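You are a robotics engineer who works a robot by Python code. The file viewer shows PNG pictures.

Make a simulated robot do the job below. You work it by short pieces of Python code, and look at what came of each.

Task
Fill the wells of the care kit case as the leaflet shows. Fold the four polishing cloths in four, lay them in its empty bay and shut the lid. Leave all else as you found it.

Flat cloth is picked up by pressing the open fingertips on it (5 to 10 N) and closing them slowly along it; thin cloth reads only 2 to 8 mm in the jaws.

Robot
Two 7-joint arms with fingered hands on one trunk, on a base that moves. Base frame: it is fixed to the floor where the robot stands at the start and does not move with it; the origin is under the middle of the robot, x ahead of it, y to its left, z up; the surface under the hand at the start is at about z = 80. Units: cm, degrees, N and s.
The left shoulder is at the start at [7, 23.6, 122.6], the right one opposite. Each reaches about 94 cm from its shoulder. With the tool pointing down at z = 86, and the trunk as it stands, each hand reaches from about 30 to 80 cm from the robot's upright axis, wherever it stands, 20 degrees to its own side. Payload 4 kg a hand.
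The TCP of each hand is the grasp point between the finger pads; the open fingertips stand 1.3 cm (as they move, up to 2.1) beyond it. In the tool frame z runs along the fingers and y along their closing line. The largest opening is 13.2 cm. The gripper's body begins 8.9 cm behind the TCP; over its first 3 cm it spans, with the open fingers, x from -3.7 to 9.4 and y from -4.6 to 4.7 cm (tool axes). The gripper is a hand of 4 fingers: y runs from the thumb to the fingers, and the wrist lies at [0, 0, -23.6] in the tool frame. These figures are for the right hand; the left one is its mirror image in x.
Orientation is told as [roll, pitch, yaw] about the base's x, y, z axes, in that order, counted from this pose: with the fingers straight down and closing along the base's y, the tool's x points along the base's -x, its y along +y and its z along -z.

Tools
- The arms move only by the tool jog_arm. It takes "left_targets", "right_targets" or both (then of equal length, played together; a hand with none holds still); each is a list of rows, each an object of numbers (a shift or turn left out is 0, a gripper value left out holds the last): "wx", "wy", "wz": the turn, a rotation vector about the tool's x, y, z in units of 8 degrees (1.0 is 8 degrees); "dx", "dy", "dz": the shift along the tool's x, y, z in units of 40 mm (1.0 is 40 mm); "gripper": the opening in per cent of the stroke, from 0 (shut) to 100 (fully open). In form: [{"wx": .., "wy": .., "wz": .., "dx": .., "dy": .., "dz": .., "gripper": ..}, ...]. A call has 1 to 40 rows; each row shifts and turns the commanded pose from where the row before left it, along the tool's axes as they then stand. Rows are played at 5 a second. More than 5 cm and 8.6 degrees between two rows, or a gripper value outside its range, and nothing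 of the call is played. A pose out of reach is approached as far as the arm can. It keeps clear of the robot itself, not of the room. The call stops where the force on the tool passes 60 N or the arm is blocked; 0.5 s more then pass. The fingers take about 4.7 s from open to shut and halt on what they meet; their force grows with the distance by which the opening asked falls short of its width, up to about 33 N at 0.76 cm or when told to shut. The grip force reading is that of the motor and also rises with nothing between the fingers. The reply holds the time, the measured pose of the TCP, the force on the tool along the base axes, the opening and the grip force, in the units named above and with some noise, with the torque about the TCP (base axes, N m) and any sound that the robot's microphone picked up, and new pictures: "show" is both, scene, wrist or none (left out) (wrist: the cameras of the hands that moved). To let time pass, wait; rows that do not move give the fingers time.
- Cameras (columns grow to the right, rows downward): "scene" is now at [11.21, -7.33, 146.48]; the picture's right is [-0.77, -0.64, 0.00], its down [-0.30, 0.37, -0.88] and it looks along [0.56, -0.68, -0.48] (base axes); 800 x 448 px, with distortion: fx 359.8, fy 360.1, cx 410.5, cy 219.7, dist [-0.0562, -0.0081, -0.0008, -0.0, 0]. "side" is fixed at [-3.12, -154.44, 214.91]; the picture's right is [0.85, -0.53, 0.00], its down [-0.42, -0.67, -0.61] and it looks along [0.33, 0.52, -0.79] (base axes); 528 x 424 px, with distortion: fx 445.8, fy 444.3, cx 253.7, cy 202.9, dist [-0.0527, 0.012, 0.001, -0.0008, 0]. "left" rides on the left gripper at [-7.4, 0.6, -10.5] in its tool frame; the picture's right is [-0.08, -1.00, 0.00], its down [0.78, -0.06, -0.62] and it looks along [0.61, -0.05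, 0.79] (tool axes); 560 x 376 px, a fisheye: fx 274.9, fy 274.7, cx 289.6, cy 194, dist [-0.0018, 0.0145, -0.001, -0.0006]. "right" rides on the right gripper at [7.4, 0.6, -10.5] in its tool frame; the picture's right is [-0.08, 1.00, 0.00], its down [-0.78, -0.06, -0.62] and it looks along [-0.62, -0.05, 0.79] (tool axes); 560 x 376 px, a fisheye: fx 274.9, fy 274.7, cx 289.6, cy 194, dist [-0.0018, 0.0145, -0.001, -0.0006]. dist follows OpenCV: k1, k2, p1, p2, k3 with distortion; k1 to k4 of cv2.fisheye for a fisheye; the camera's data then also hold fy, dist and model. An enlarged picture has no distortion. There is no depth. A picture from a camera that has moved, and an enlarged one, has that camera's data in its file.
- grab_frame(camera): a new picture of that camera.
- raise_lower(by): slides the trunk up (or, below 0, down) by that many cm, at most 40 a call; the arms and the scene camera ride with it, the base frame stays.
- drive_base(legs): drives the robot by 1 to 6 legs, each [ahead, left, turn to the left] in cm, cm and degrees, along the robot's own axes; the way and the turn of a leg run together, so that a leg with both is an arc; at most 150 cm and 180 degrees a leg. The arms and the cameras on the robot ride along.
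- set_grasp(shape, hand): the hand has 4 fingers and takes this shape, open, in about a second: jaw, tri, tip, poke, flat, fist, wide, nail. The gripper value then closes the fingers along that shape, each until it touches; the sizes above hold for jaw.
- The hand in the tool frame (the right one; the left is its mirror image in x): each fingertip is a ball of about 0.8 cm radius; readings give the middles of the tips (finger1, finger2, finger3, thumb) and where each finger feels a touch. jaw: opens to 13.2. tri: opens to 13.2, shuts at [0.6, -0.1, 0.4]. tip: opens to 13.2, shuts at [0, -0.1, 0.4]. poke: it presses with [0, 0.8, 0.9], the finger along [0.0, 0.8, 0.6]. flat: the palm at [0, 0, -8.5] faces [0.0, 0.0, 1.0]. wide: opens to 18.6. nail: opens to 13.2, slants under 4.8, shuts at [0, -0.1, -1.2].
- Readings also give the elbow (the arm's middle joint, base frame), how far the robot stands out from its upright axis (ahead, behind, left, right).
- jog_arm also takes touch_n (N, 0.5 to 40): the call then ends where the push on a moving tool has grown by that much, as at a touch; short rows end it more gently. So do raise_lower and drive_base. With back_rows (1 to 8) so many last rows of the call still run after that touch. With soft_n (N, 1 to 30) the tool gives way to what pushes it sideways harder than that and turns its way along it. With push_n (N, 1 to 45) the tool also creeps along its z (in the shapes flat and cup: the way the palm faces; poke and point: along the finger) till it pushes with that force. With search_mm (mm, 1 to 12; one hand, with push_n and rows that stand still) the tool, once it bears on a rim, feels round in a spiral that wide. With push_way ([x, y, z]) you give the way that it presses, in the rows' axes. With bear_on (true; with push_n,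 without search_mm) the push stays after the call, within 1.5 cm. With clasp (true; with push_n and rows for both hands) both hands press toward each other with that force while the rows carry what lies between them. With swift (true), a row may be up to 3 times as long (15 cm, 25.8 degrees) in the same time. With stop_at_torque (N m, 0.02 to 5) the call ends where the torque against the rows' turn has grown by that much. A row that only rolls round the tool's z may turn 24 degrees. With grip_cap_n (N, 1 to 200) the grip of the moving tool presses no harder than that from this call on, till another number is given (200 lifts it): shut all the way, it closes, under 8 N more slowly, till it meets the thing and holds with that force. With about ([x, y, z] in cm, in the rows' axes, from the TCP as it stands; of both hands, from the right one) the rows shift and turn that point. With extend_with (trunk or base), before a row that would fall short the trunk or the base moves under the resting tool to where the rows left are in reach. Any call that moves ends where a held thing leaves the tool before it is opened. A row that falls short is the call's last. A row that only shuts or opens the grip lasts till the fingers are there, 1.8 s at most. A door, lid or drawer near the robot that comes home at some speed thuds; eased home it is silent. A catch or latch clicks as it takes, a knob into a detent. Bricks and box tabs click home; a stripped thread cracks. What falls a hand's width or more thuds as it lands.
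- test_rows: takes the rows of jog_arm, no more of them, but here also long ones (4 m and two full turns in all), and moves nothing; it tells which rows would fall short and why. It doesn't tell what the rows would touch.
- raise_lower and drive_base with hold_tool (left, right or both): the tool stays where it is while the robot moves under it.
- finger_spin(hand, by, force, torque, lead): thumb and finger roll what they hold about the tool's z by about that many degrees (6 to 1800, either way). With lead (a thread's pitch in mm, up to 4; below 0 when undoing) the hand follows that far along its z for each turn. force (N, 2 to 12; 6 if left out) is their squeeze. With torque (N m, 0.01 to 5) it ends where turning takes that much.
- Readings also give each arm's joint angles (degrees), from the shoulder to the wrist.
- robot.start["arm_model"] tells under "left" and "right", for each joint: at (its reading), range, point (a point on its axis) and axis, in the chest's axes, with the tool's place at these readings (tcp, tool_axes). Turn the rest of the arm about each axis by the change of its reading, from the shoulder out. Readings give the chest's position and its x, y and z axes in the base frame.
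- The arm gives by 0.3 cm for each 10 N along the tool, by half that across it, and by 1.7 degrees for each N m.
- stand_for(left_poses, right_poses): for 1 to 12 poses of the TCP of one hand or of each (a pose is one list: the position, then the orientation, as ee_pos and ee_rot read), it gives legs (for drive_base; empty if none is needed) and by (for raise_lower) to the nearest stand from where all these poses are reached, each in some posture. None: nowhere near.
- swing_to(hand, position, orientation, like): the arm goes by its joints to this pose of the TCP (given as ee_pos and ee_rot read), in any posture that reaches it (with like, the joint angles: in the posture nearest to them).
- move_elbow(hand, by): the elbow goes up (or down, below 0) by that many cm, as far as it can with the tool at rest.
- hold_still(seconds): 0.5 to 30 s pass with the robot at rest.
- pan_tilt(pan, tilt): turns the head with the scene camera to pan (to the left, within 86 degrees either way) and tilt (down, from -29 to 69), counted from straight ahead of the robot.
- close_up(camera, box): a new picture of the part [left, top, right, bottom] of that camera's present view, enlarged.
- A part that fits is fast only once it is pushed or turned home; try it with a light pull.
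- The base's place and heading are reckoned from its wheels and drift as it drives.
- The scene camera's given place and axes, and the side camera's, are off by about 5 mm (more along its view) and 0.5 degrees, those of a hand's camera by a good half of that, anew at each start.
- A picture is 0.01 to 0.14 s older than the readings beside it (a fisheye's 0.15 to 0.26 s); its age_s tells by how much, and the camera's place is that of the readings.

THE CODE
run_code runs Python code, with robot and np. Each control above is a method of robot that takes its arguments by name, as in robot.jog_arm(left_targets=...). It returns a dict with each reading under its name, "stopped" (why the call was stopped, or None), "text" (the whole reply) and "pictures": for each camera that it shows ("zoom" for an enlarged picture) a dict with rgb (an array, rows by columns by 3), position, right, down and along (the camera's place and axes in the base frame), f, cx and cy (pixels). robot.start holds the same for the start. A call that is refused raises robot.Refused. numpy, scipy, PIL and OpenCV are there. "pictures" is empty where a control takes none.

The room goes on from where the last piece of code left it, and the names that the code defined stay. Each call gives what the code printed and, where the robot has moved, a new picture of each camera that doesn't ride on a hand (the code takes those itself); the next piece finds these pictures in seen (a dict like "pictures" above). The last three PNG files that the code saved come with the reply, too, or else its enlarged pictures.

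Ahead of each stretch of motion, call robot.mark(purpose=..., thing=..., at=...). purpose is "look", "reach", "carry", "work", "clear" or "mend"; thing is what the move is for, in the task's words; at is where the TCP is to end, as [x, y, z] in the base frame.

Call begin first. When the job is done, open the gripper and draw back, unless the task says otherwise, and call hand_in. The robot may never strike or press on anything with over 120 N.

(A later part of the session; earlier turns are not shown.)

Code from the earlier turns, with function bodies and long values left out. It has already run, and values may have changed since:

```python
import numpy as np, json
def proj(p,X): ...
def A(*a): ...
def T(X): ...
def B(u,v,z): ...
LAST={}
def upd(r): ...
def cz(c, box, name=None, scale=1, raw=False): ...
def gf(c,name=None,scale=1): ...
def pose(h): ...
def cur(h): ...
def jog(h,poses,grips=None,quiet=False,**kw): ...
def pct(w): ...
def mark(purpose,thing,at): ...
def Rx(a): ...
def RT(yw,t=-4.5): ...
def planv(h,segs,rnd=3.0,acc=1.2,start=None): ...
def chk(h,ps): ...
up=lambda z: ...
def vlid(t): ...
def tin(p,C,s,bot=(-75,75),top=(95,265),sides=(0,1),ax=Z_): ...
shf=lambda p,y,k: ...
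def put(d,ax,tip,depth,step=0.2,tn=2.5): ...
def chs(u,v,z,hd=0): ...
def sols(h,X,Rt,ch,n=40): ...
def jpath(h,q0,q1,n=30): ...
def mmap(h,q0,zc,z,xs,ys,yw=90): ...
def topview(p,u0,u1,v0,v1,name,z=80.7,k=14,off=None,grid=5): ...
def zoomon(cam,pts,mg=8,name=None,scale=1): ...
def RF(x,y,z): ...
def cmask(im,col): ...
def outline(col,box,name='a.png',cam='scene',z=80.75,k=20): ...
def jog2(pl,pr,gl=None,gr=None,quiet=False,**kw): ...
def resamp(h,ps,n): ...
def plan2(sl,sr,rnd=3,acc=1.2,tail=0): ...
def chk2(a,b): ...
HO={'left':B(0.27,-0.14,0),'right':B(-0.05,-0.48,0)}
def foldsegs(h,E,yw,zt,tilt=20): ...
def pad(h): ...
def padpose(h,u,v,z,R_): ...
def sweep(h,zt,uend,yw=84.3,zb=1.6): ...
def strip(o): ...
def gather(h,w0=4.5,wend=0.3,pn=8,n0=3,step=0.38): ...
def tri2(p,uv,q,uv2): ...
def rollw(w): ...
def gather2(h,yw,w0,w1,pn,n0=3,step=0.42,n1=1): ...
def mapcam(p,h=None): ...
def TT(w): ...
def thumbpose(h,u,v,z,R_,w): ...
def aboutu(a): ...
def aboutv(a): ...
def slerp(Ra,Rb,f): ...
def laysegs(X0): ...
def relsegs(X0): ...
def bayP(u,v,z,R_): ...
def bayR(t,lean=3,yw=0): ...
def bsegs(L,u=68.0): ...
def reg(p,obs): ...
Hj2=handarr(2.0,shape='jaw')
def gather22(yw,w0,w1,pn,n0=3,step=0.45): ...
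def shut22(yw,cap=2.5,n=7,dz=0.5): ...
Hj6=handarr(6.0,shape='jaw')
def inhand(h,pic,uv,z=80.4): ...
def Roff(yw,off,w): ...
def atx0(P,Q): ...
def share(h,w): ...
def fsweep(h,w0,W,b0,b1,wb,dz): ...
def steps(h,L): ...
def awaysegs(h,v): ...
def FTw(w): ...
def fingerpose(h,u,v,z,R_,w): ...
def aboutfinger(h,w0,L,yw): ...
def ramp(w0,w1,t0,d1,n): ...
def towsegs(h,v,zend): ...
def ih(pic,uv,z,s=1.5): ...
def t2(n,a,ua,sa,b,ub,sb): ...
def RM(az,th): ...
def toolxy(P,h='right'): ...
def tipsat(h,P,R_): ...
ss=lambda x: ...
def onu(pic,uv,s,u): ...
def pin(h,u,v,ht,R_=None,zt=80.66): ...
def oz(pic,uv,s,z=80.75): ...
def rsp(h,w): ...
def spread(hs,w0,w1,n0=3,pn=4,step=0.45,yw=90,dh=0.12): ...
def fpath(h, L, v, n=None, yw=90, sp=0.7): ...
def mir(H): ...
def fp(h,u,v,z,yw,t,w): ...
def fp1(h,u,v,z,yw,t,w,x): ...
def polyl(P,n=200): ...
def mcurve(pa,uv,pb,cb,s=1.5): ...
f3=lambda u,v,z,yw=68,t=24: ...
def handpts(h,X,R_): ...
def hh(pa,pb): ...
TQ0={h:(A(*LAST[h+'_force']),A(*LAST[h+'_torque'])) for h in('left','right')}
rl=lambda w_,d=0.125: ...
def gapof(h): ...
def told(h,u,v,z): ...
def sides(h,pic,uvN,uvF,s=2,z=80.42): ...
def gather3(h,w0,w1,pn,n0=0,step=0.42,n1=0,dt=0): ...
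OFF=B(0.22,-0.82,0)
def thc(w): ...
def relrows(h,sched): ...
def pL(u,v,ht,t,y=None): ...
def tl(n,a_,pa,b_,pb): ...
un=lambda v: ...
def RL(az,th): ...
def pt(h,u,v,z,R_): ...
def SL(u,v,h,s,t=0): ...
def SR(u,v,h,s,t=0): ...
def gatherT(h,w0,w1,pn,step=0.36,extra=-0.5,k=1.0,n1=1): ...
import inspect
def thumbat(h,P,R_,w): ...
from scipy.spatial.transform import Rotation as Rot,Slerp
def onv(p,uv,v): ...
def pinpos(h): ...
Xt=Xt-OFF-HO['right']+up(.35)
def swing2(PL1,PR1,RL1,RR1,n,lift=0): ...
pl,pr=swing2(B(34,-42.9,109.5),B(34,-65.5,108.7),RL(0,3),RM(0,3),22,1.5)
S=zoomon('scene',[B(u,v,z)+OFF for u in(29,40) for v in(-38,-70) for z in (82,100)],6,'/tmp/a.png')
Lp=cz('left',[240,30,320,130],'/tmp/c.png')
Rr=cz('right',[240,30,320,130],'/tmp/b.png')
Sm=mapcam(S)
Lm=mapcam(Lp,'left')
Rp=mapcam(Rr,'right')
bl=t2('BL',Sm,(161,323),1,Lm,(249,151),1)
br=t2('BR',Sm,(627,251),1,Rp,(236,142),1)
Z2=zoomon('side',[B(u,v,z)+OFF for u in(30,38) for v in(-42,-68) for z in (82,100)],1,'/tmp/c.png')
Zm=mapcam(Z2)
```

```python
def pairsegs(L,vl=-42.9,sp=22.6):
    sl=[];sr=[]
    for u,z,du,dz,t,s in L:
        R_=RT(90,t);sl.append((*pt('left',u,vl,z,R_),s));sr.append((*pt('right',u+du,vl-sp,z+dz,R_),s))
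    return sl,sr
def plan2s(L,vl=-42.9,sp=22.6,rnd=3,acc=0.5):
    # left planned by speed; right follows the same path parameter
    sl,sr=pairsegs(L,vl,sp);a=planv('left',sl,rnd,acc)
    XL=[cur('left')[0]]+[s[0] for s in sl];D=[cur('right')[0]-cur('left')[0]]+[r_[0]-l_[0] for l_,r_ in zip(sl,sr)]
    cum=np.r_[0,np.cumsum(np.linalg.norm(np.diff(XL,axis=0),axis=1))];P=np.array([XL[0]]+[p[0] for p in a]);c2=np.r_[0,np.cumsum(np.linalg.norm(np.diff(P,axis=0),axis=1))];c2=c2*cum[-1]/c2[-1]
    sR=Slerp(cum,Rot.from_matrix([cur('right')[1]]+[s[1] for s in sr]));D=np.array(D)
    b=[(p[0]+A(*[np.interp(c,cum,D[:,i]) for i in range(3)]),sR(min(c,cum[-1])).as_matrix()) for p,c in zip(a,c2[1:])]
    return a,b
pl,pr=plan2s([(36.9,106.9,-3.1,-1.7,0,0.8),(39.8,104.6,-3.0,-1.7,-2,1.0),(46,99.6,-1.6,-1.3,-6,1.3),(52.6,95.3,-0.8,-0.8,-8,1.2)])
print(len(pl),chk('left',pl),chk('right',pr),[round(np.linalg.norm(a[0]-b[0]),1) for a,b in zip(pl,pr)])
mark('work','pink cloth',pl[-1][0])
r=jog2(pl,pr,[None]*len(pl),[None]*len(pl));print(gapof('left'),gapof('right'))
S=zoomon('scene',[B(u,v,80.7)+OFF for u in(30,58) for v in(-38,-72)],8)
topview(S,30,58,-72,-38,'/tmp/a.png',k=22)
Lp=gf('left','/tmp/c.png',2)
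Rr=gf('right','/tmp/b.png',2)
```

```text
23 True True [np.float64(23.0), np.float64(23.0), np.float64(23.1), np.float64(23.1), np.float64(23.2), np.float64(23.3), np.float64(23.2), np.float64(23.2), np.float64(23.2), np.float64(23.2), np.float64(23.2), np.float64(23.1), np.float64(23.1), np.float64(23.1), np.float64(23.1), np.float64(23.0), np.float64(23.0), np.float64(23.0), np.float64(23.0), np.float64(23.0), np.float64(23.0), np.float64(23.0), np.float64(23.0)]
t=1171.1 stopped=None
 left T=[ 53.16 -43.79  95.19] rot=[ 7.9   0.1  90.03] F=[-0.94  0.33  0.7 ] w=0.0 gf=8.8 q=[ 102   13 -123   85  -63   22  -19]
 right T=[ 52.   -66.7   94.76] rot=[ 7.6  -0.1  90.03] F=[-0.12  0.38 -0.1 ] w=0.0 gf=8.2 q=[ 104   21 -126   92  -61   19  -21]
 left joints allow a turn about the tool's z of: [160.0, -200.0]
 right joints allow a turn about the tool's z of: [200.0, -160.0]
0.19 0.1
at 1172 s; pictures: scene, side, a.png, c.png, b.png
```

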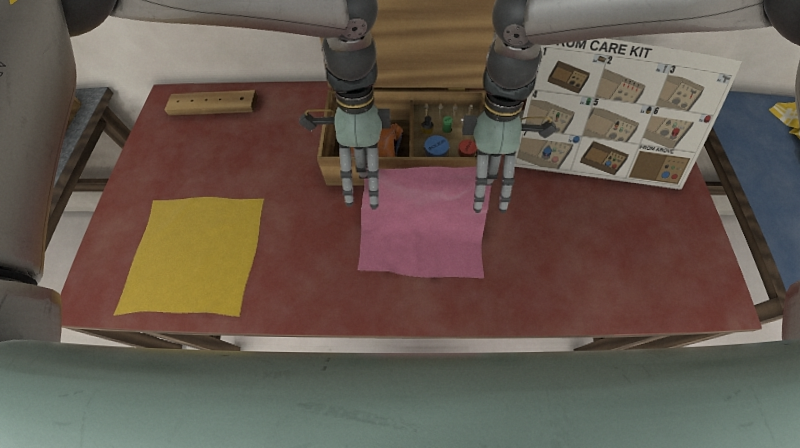

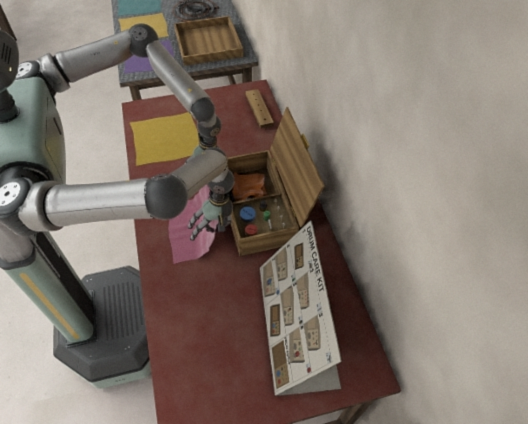

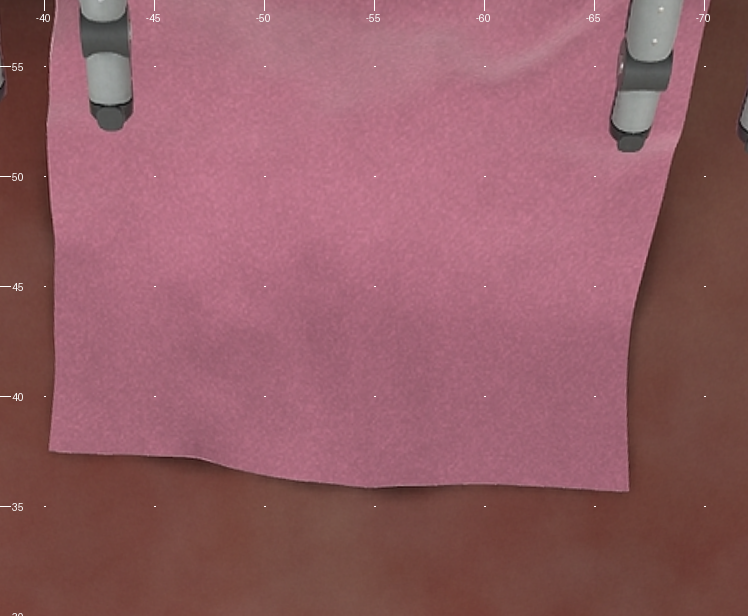

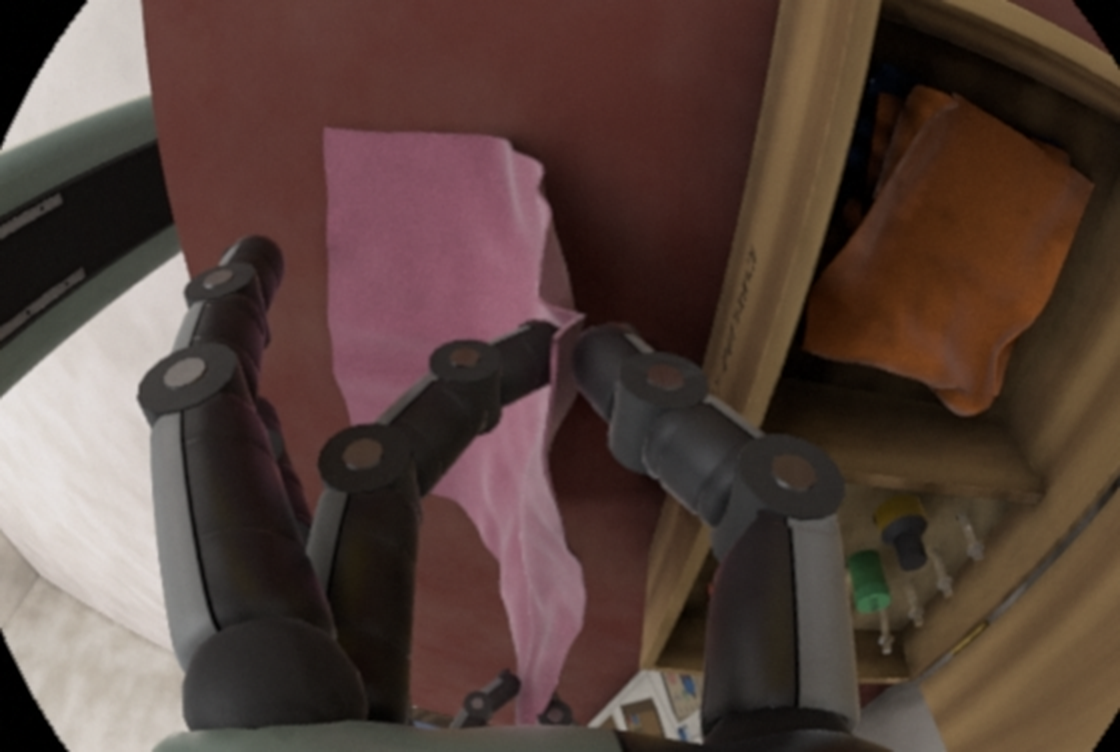

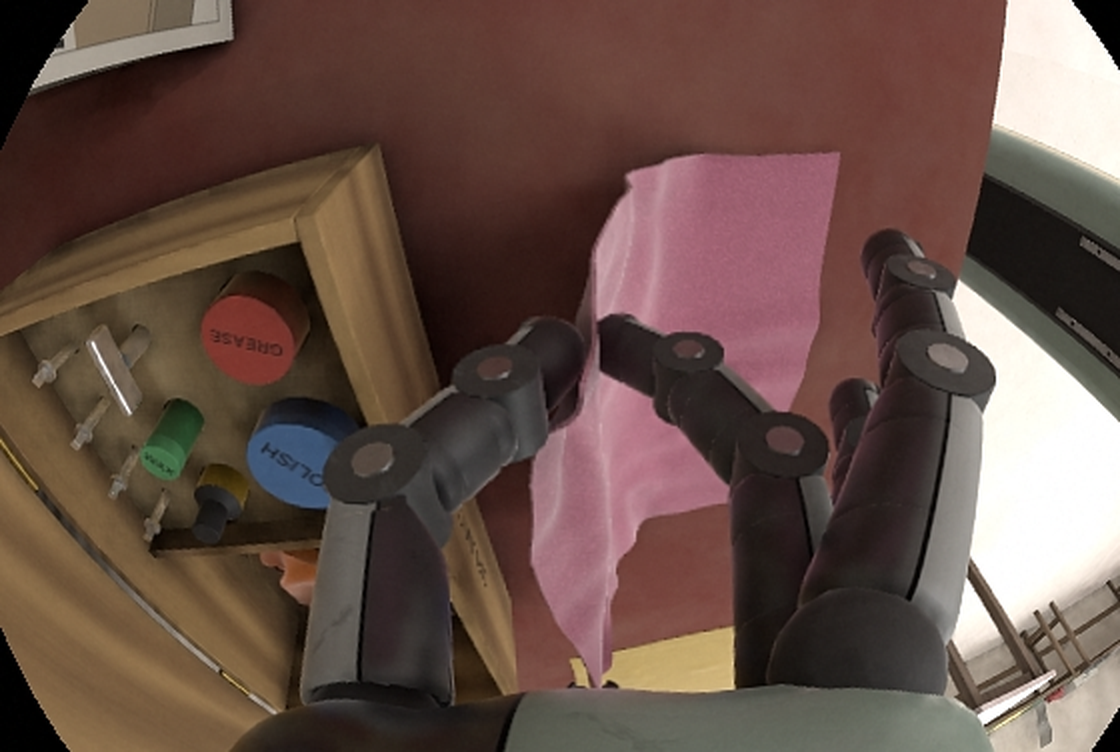

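```python
print(LAST['right_fingertips'])
Rr=cz('right',[240,120,350,260],'/tmp/b.png')
Z2=zoomon('side',[B(u,v,z)+OFF for u in(46,56) for v in(-62,-68) for z in (88,98)],1,'/tmp/c.png')
S2=zoomon('scene',[B(u,v,z)+OFF for u in(49,55) for v in(-58,-70) for z in (90,98)],2,'/tmp/a.png')
```

```text
[[2.31, 7.83, 0.46], [-0.02, 0.88, 0.74], [-2.21, 7.71, 0.44], [-0.02, -0.8, 0.5]]
at 1176 s; pictures: b.png, c.png, a.png
```

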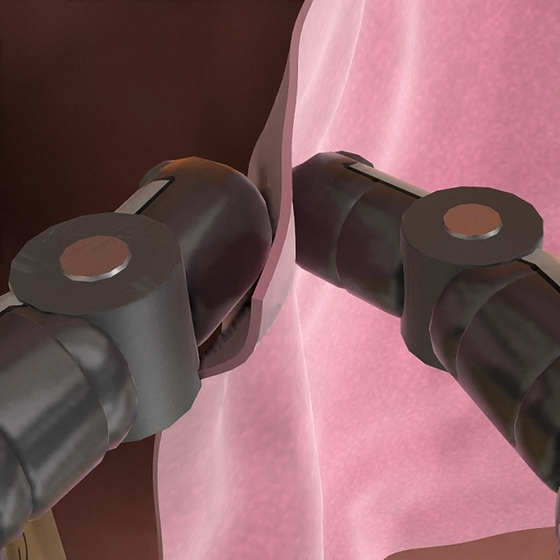

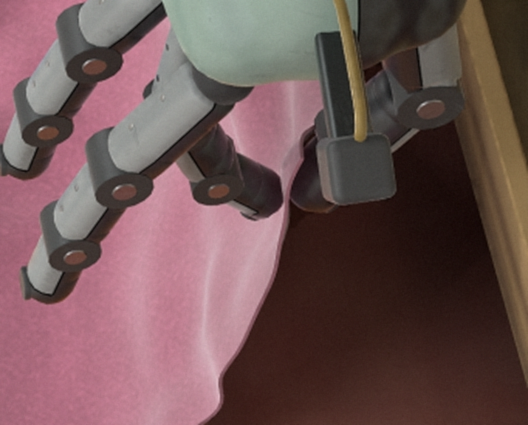

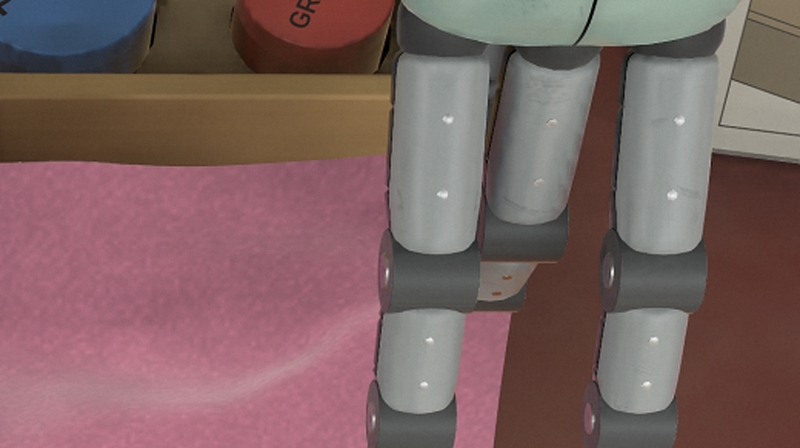

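```python
pl,pr=plan2s([(49.3,93.6,-0.7,-0.8,2,1.2),(44.0,90.3,-0.8,-0.8,10,1.2),(41.0,86.0,-0.8,-0.4,10,1.0),(39.9,82.9,-0.8,0,5,0.7)],vl=-41.9,sp=22.9)
print(len(pl),chk('left',pl),chk('right',pr),[round(float(np.linalg.norm(a[0]-b[0])),1) for a,b in zip(pl,pr)])
mark('work','pink cloth',pl[-1][0])
r=jog2(pl,pr,[None]*len(pl),[None]*len(pl));print(gapof('left'),gapof('right'))
S=zoomon('scene',[B(u,v,80.7)+OFF for u in(30,56) for v in(-36,-72)],8)
topview(S,30,56,-72,-36,'/tmp/a.png',k=22)
Lp=gf('left','/tmp/c.png',2)
Rr=gf('right','/tmp/b.png',2)
```

```text
22 True True [23.0, 23.0, 23.1, 23.2, 23.2, 23.3, 23.3, 23.3, 23.3, 23.3, 23.3, 23.3, 23.3, 23.3, 23.3, 23.3, 23.3, 23.3, 23.3, 23.3, 23.3, 23.3]
t=1183.6 stopped=None
 left T=[ 40.32 -42.82  82.79] rot=[-4.9   0.1  90.23] F=[-1.    0.52  1.  ] w=0.0 gf=8.9 q=[  87   20 -126  111  -56  -20   -3]
 right T=[ 39.29 -65.98  83.11] rot=[-5.1   0.   90.03] F=[-0.22  0.35  0.3 ] w=0.0 gf=9.1 q=[  87   28 -126  116  -56  -23   -7]
 left joints allow a turn about the tool's z of: [180.0, -180.0]
 right joints allow a turn about the tool's z of: [190.0, -170.0]
0.19 0.1
at 1185 s; pictures: scene, side, a.png, c.png, b.png
```

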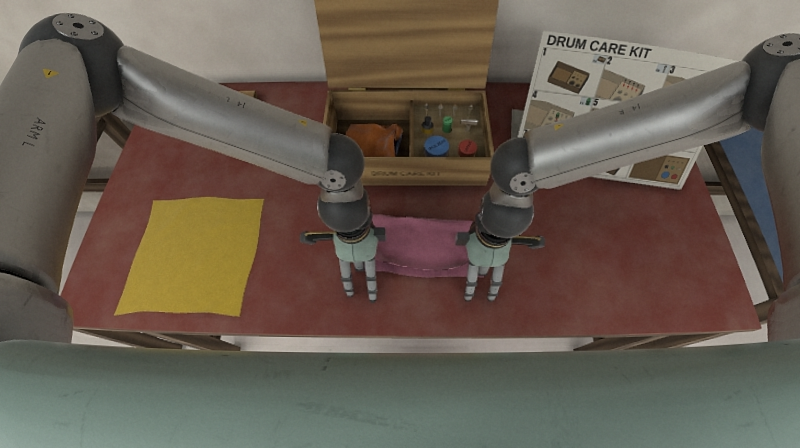

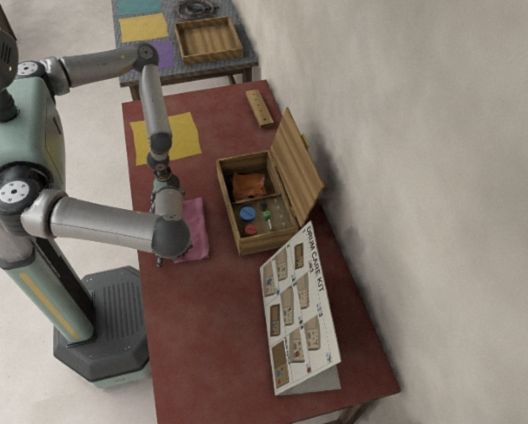

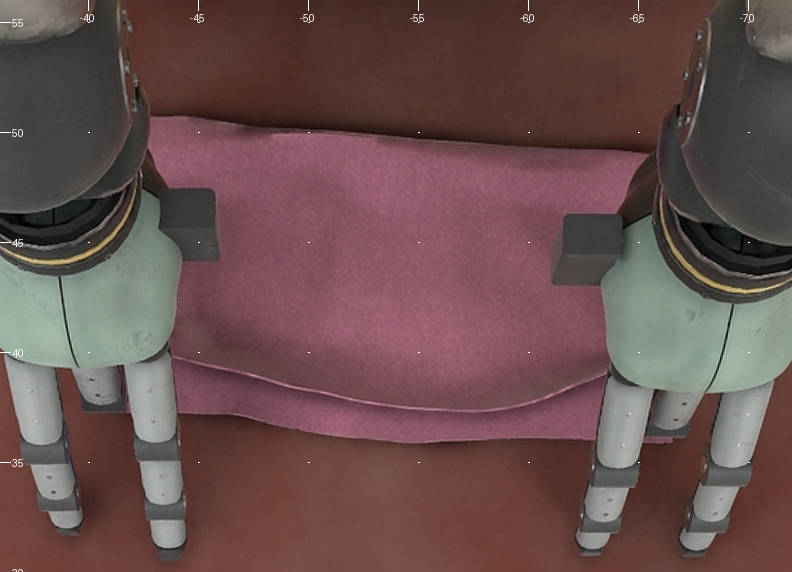

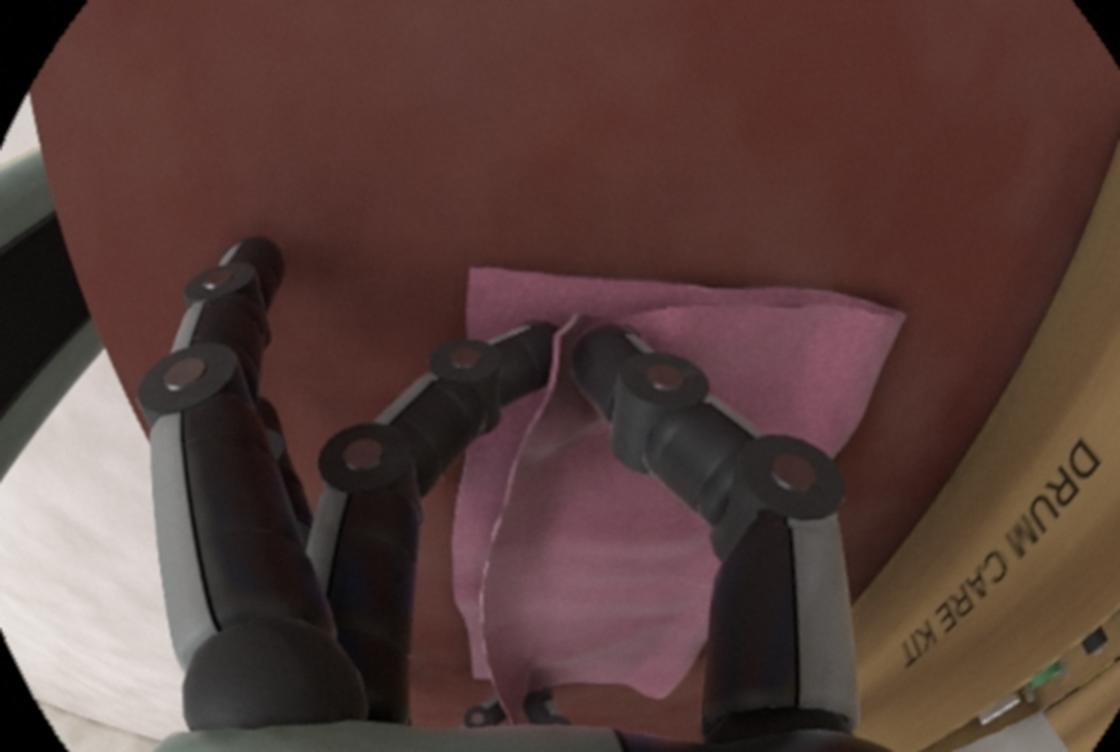

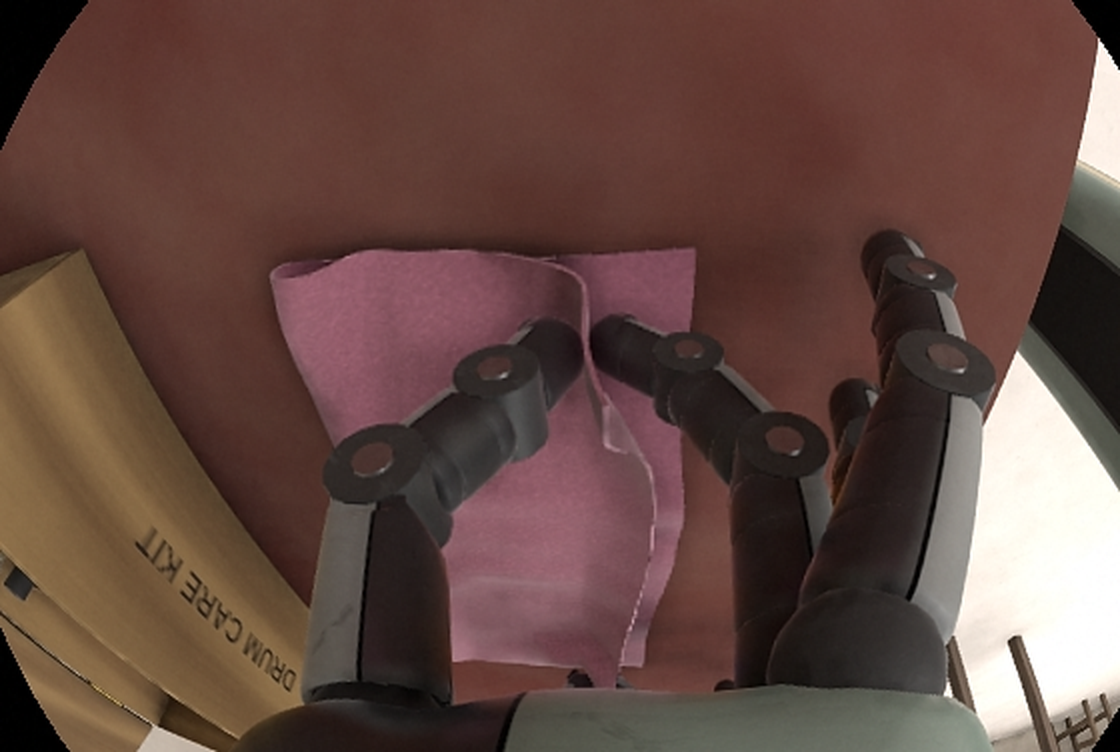

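```python
sc=[(0.7,0.1,-0.1,4),(1.3,0.3,-0.3,3),(1.9,0.8,-0.55,2),(2.5,1.5,-0.7,1),(3.0,2.3,-0.7,0),(3.3,3.1,-0.6,0),(3.3,3.7,-0.1,0),(3.3,3.9,1.0,0),(3.3,3.6,2.8,0),(3.3,2.9,4.9,0),(3.3,2.0,7.0,0),(3.3,1.2,8.8,0),(3.3,0.7,9.8,0)]
def rel2(h,sc,dv=0):
    X,Rm=cur(h);C=X+Rm@A(*LAST[h+'_fingertips'][3]);out=[]
    for i,(w,du,dz,t) in enumerate(sc):
        R_=RT(90,t);out.append((C+B(-du,dv*min(1,du/3),dz)-R_@thc(w),R_))
    return out
pl=rel2('left',sc,0.4);pr=rel2('right',sc,-0.2);g=[pct(s[0]) for s in sc]
print(chk('left',pl),chk('right',pr),[T(p[0]).round(1) for p in pl[:8]])
mark('clear','pink cloth',pl[-1][0])
r=jog2(pl,pr,g,g,grip_cap_n=200)
S=zoomon('scene',[B(u,v,80.7)+OFF for u in(30,56) for v in(-36,-72)],8)
topview(S,30,56,-72,-36,'/tmp/a.png',k=22)
Lp=gf('left','/tmp/c.png',2)
Rr=gf('right','/tmp/b.png',2)
```

```text
True True [array([ 40. , -42.9,  82.8]), array([ 39.5, -42.8,  82.6]), array([ 38.7, -42.8,  82.4]), array([ 37.7, -42.7,  82.3]), array([ 36.7, -42.6,  82.3]), array([ 35.7, -42.5,  82.4]), array([ 35.1, -42.5,  82.9]), array([ 34.9, -42.5,  84. ])]
t=1190.5 stopped=None
 left T=[ 38.18 -42.72  92.56] rot=[ 0.1   0.1  90.13] F=[-0.6   0.23  0.4 ] w=3.3 gf=0.0 q=[  98   24 -119  122  -64   -7    5]
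 right T=[ 36.76 -65.95  92.82] rot=[-0.5  -0.2  90.03] F=[-0.38 -0.12  0.  ] w=3.3 gf=0.1 q=[  98   31 -119  128  -66  -10    3]
 left joints allow a turn about the tool's z of: [180.0, -170.0]
 right joints allow a turn about the tool's z of: [170.0, -180.0]
at 1190 s; pictures: scene, side, a.png, c.png, b.png
```

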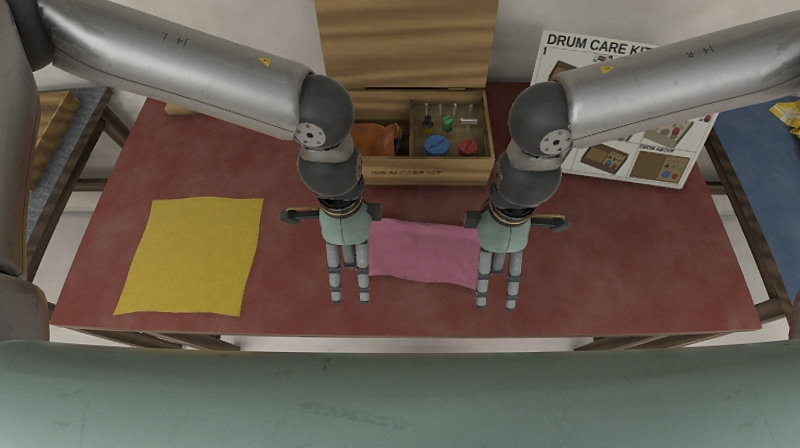

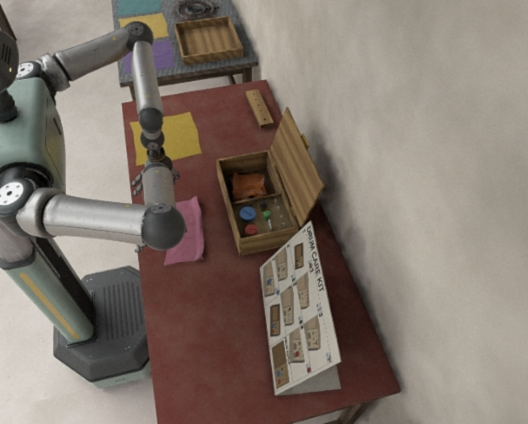

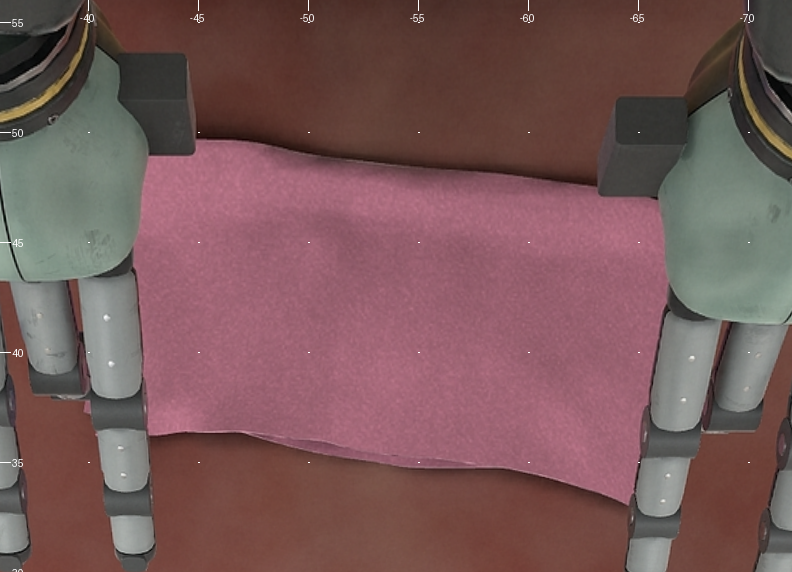

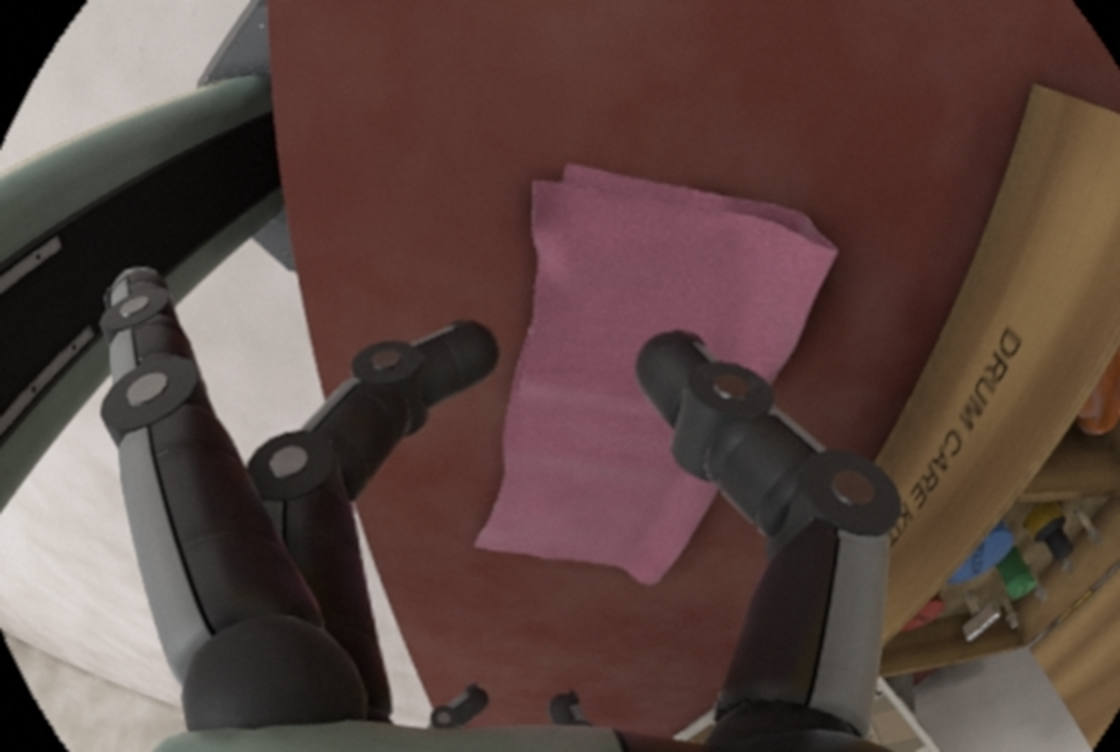

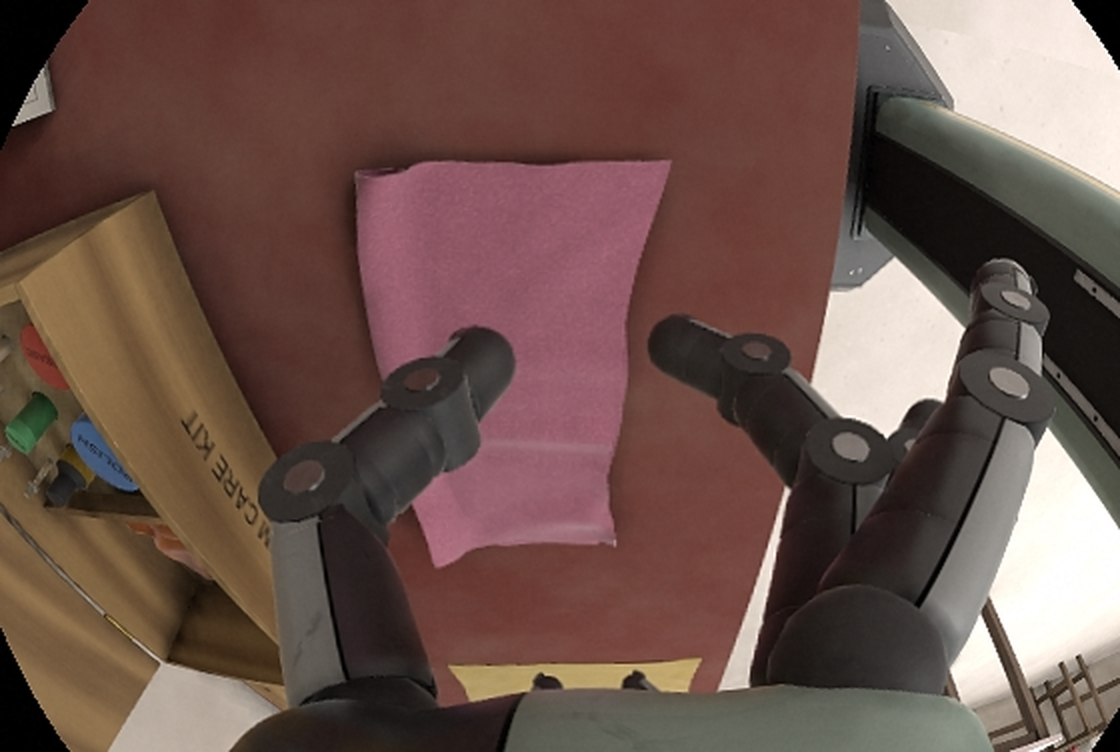

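```python
Sm=mapcam(S);Lm=mapcam(Lp,'left');Rp=mapcam(Rr,'right')
print('topL',oz(Lm,(532,182),2,81.0),'botL',oz(Lm,(567,164),2,80.75),'foldL',oz(Lm,(836,250),2,81.6))
print('topR',oz(Rp,(670,160),2,80.9),'foldR',oz(Rp,(356,172),2,81.6),'mid R edge',oz(Rp,(520,163),2,80.9))
t2('topR',Lm,(475,545),2,Rp,(670,160),2);t2('topL',Lm,(532,182),2,Rp,(616,545),2);t2('foldL',Lm,(836,250),2,Rp,(437,568),2)
print('mid L edge top',oz(Lm,(690,203),2,80.9),'bot',oz(Lm,(690,187),2,80.75))
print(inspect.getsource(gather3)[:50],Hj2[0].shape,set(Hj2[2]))
```

```text
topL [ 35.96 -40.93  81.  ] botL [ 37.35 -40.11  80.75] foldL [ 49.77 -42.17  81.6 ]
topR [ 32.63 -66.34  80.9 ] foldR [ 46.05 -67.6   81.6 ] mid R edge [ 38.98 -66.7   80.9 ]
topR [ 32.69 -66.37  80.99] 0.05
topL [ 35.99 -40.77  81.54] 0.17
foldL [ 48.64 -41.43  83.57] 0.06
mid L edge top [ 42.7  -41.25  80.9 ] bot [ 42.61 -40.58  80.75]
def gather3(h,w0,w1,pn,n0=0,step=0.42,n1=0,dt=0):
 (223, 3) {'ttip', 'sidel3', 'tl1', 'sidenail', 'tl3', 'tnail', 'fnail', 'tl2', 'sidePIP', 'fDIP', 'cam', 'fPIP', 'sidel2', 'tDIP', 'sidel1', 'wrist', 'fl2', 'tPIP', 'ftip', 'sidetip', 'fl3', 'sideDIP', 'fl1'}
at 1190 s; pictures: none, as the robot has not moved
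```

```python
yw=-8.0;w0=6.2
Rc=RT(yw,rollw(w0)+0.4);Xc=told('left',41.45,-54.15,82.3)
mark('reach','pink cloth',Xc-up(.5))
upd(robot.set_grasp(shape='jaw',hand='left'))
Ran=RM(-8,30)@Rx(-0.8);Pan=B(39.9,-63.9,81.9);Xan=tipsat('right',Pan,Ran)
pl=planv('left',[(Xc+up(5)+B(0,2,0),RT(yw+8,0),3.6),(Xc,Rc,1.2)],rnd=3,acc=1.0)
pr=planv('right',[(Xan+up(3.5)+B(0,-1.2,0),Ran,1.6),(Xan,Ran,0.8)],rnd=2.5,acc=0.6)
n=max(len(pl),len(pr));pl=pl+[pl[-1]]*(n-len(pl));pr=pr+[pr[-1]]*(n-len(pr))
print(n,chk('left',pl),chk('right',pr))
def hh6(pa,pb,Ha=Hj6,Hb=None):
    Hb=mir(Hj6) if Hb is None else Hb
    P=pa[0]+Ha[0]@pa[1].T;Q=pb[0]+Hb[0]@pb[1].T;D=np.linalg.norm(P[:,None]-Q[None],axis=2)-Ha[1][:,None]-Hb[1][None];i,j=np.unravel_index(D.argmin(),D.shape);return round(float(D[i,j]),2),Ha[2][i],Hb[2][j]
print([hh6(a,b) for a,b in zip(pl,pr)][::2])
ey=Rc[:,1]*A(1,1,0);print('end',hh6((Xc-ey*2.5-up(.5),RT(yw,-4)),(Xan,Ran),Hj2),hh6((Xc-ey*1.2-up(.5),RT(yw,-2)),(Xan,Ran)))
```

```text
22 True True
[(14.63, 'wrist', 'wrist'), (14.76, 'wrist', 'wrist'), (14.58, 'wrist', 'wrist'), (14.38, 'wrist', 'wrist'), (13.13, 'tDIP', 'sidetip'), (11.03, 'tDIP', 'sidetip'), (9.16, 'tDIP', 'sidetip'), (7.71, 'tDIP', 'sidetip'), (6.67, 'ttip', 'sidetip'), (5.49, 'tDIP', 'sidetip'), (3.94, 'tDIP', 'sidetip')]
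end (2.92, 'tPIP', 'sidetip') (2.85, 'tDIP', 'sidetip')
at 1191 s; pictures: scene, side
```

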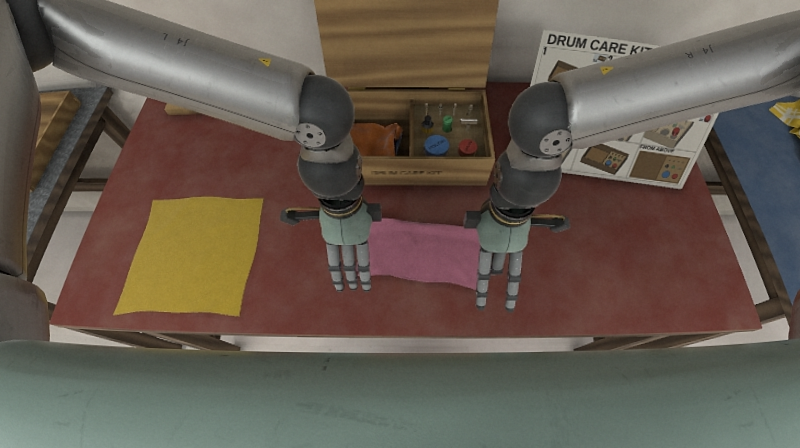

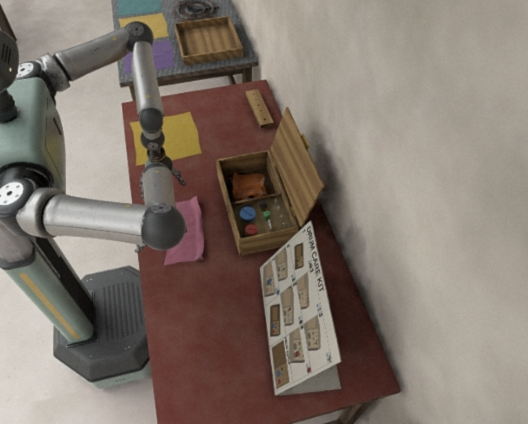

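```python
Ran=RM(-8,23)@Rx(-1.2);Pan=B(39.7,-63.3,82.05);Xan=tipsat('right',Pan,Ran)
pr=planv('right',[(Xan+up(3.5)+B(0,-1.2,0),Ran,1.4),(Xan,Ran,0.7)],rnd=2.5,acc=0.5)
pl=planv('left',[(Xc+up(5)+B(0,2,0),RT(yw+8,0),3.6),(Xc,Rc,1.2)],rnd=3,acc=1.0)
n=max(len(pl),len(pr))+1;pl=pl+[pl[-1]]*(n-len(pl));pr=pr+[pr[-1]]*(n-len(pr))
m_=min(hh6(a,b) for a,b in zip(pl,pr));e_=hh6((Xc-ey*2.5-up(.5),RT(yw,-4)),(Xan,Ran),Hj2);print(n,m_,e_)
assert m_[0]>1.3 and e_[0]>1.3
gl=[pct(max(13.2-0.55*(i+1),w0)) for i in range(n)];gr=[pct(min(3.3+0.4*(i+1),4.5)) for i in range(n)]
r=jog2(pl,pr,gl,gr,grip_cap_n=200)
for h in('left','right'): TQ0[h]=(A(*LAST[h+'_force']),A(*LAST[h+'_torque']));print(LAST[h+'_fingertips'])
S=zoomon('scene',[B(u,v,80.7)+OFF for u in(30,56) for v in(-36,-72)],8)
topview(S,30,56,-72,-36,'/tmp/a.png',k=22)
Lp=gf('left','/tmp/c.png',2)
Rr=gf('right','/tmp/b.png',2)
```

```text
23 (3.47, 'tDIP', 'sidetip') (2.4, 'tPIP', 'tDIP')
t=1196.4 stopped=None
 left T=[ 42.   -55.12  82.  ] rot=[ 0.4   0.1  -7.87] F=[-0.94  0.33  0.6 ] w=6.18 gf=0.1 q=[  87   -2 -126   91  -54   -3  -95]
 right T=[ 39.84 -64.63  82.11] rot=[  1.1  -23.2   82.23] F=[0.13 0.25 0.1 ] w=4.45 gf=0.1 q=[  79   46 -123  112  -32  -11  -27]
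 left joints allow a turn about the tool's z of: [90.0, -280.0]
 right joints allow a turn about the tool's z of: [210.0, -150.0]
[[-2.29, 3.94, 0.52], [0.02, 3.8, 0.51], [2.32, 3.91, 0.56], [-0.01, -4.09, 0.29]]
[[2.3, 10.24, -1.18], [-0.04, 2.98, 0.53], [-2.32, 9.81, -0.75], [-0.06, -3.25, 0.35]]
at 1196 s; pictures: scene, side, a.png, c.png, b.png
```

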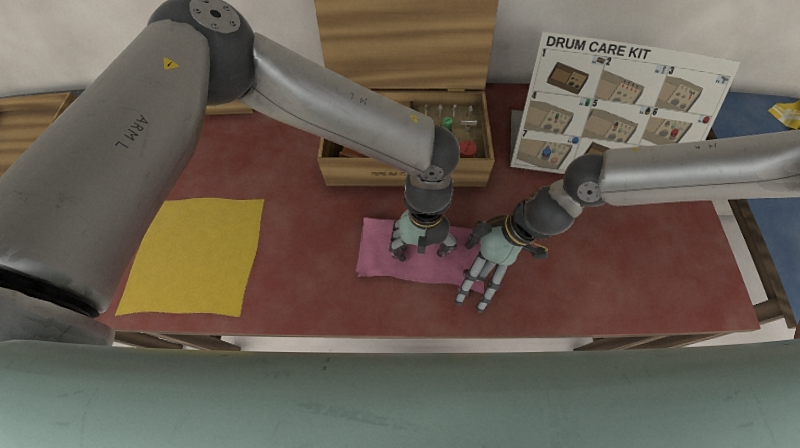

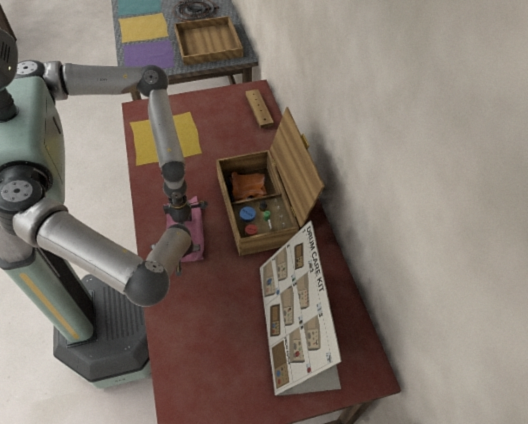

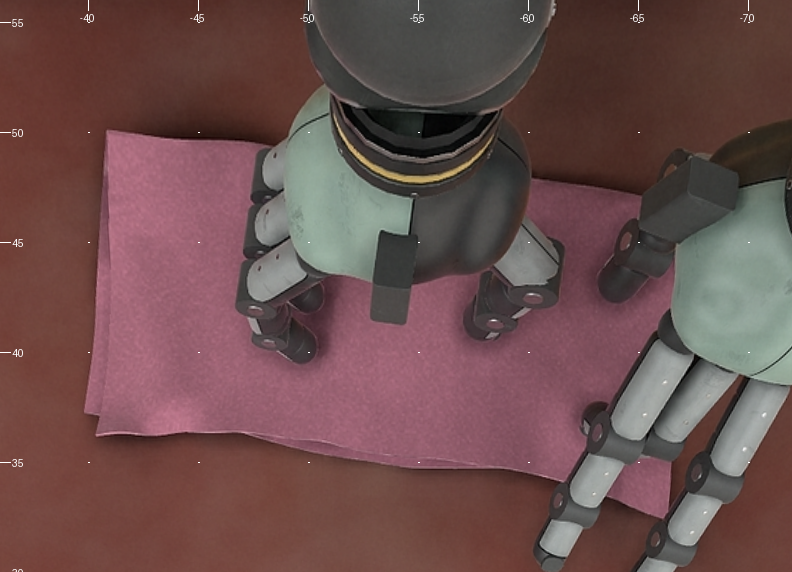

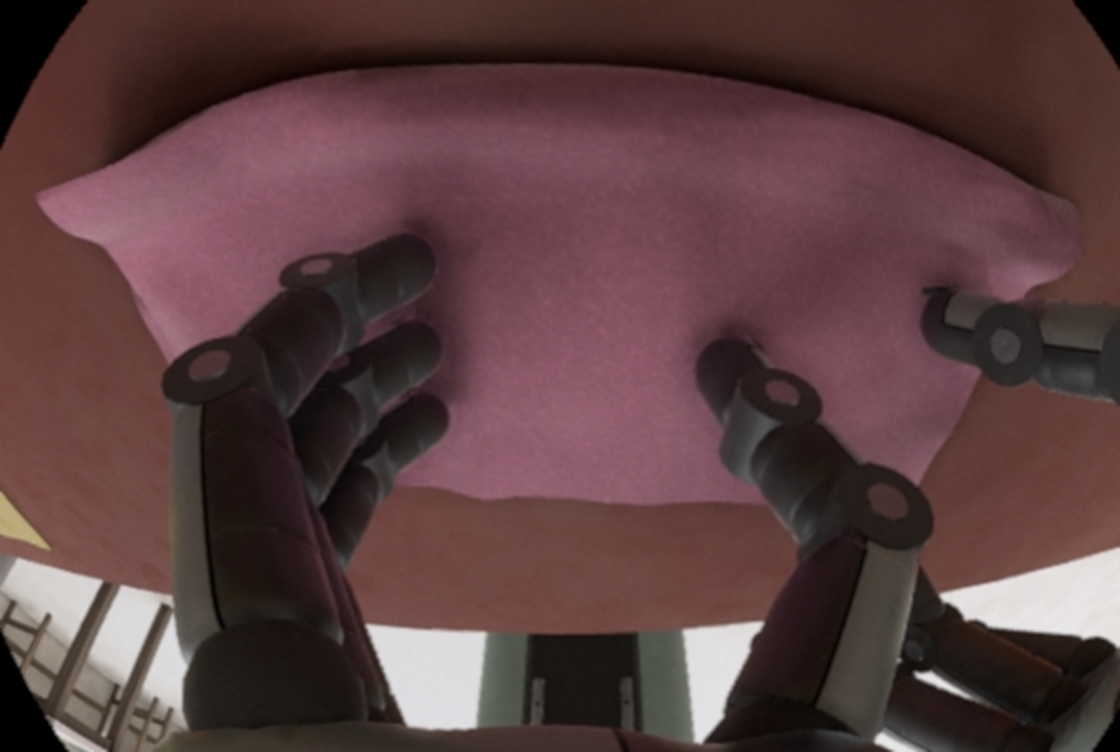

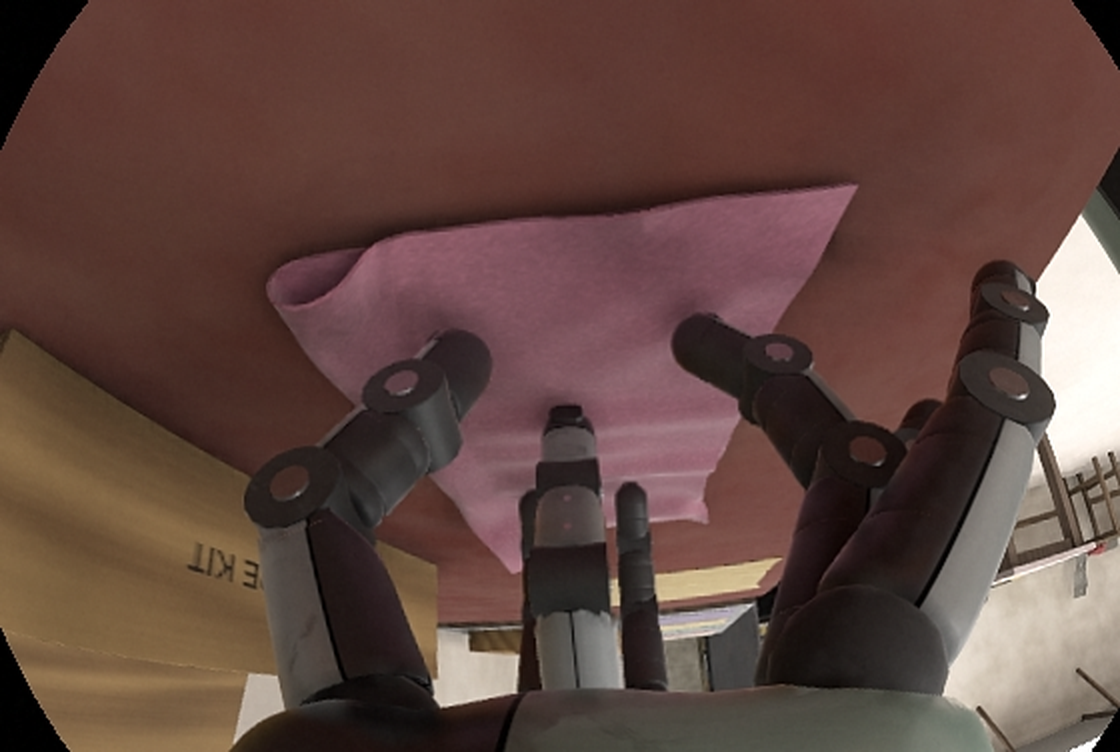

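```python
mark('work','pink cloth',Xc-up(.6))
Xr,Rr_=cur('right');pw=[float(x) for x in Rr_.T@A(0,0,-1)]
r=jog('right',[(Xr,Rr_)]*5,push_n=7,push_way=pw,bear_on=True)
share('right',4.45)
Xn=cur('left')[0]
r=jog('left',[(Xn,Rc)]*5,push_n=7,bear_on=True)
share('left',6.2);share('right',4.45)
```

```text
t=1197.8 stopped=None
 right T=[ 39.98 -64.62  81.62] rot=[  0.5  -23.3   82.33] F=[-0.42 -0.66  7.  ] w=4.42 gf=0.1 q=[  78   46 -123  112  -32  -12  -28]
 right_touch: [-, -, -, [0.66, -3.53, 1.4]]
 right joints allow a turn about the tool's z of: [210.0, -150.0]
right Fz 6.9 Fy 0.5 centre of pressure y -3.7 of +- 3.2 [[2.3, 10.24, -1.18], [-0.04, 2.98, 0.53], [-2.32, 9.81, -0.75], [0.0, -3.14, 0.32]]
t=1199.1 stopped=None
 left T=[ 41.94 -55.1   81.74] rot=[ 0.4  -0.1  -7.87] F=[-1.34  1.25  6.8 ] w=6.18 gf=0.0 q=[  87   -2 -127   91  -54   -4  -95]
 right_touch: [-, -, -, [0.67, -3.59, 1.37]]
 left joints allow a turn about the tool's z of: [90.0, -280.0]
left Fz 6.2 Fy 0.9 centre of pressure y -0.36 of +- 4.0 [[-2.29, 3.94, 0.52], [0.02, 3.8, 0.51], [2.32, 3.91, 0.56], [-0.01, -4.09, 0.29]]
right Fz 6.0 Fy 1.1 centre of pressure y -3.35 of +- 3.2 [[2.3, 10.24, -1.18], [-0.04, 2.98, 0.53], [-2.32, 9.81, -0.75], [-0.02, -3.15, 0.3]]
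at 1199 s; pictures: scene, side
```

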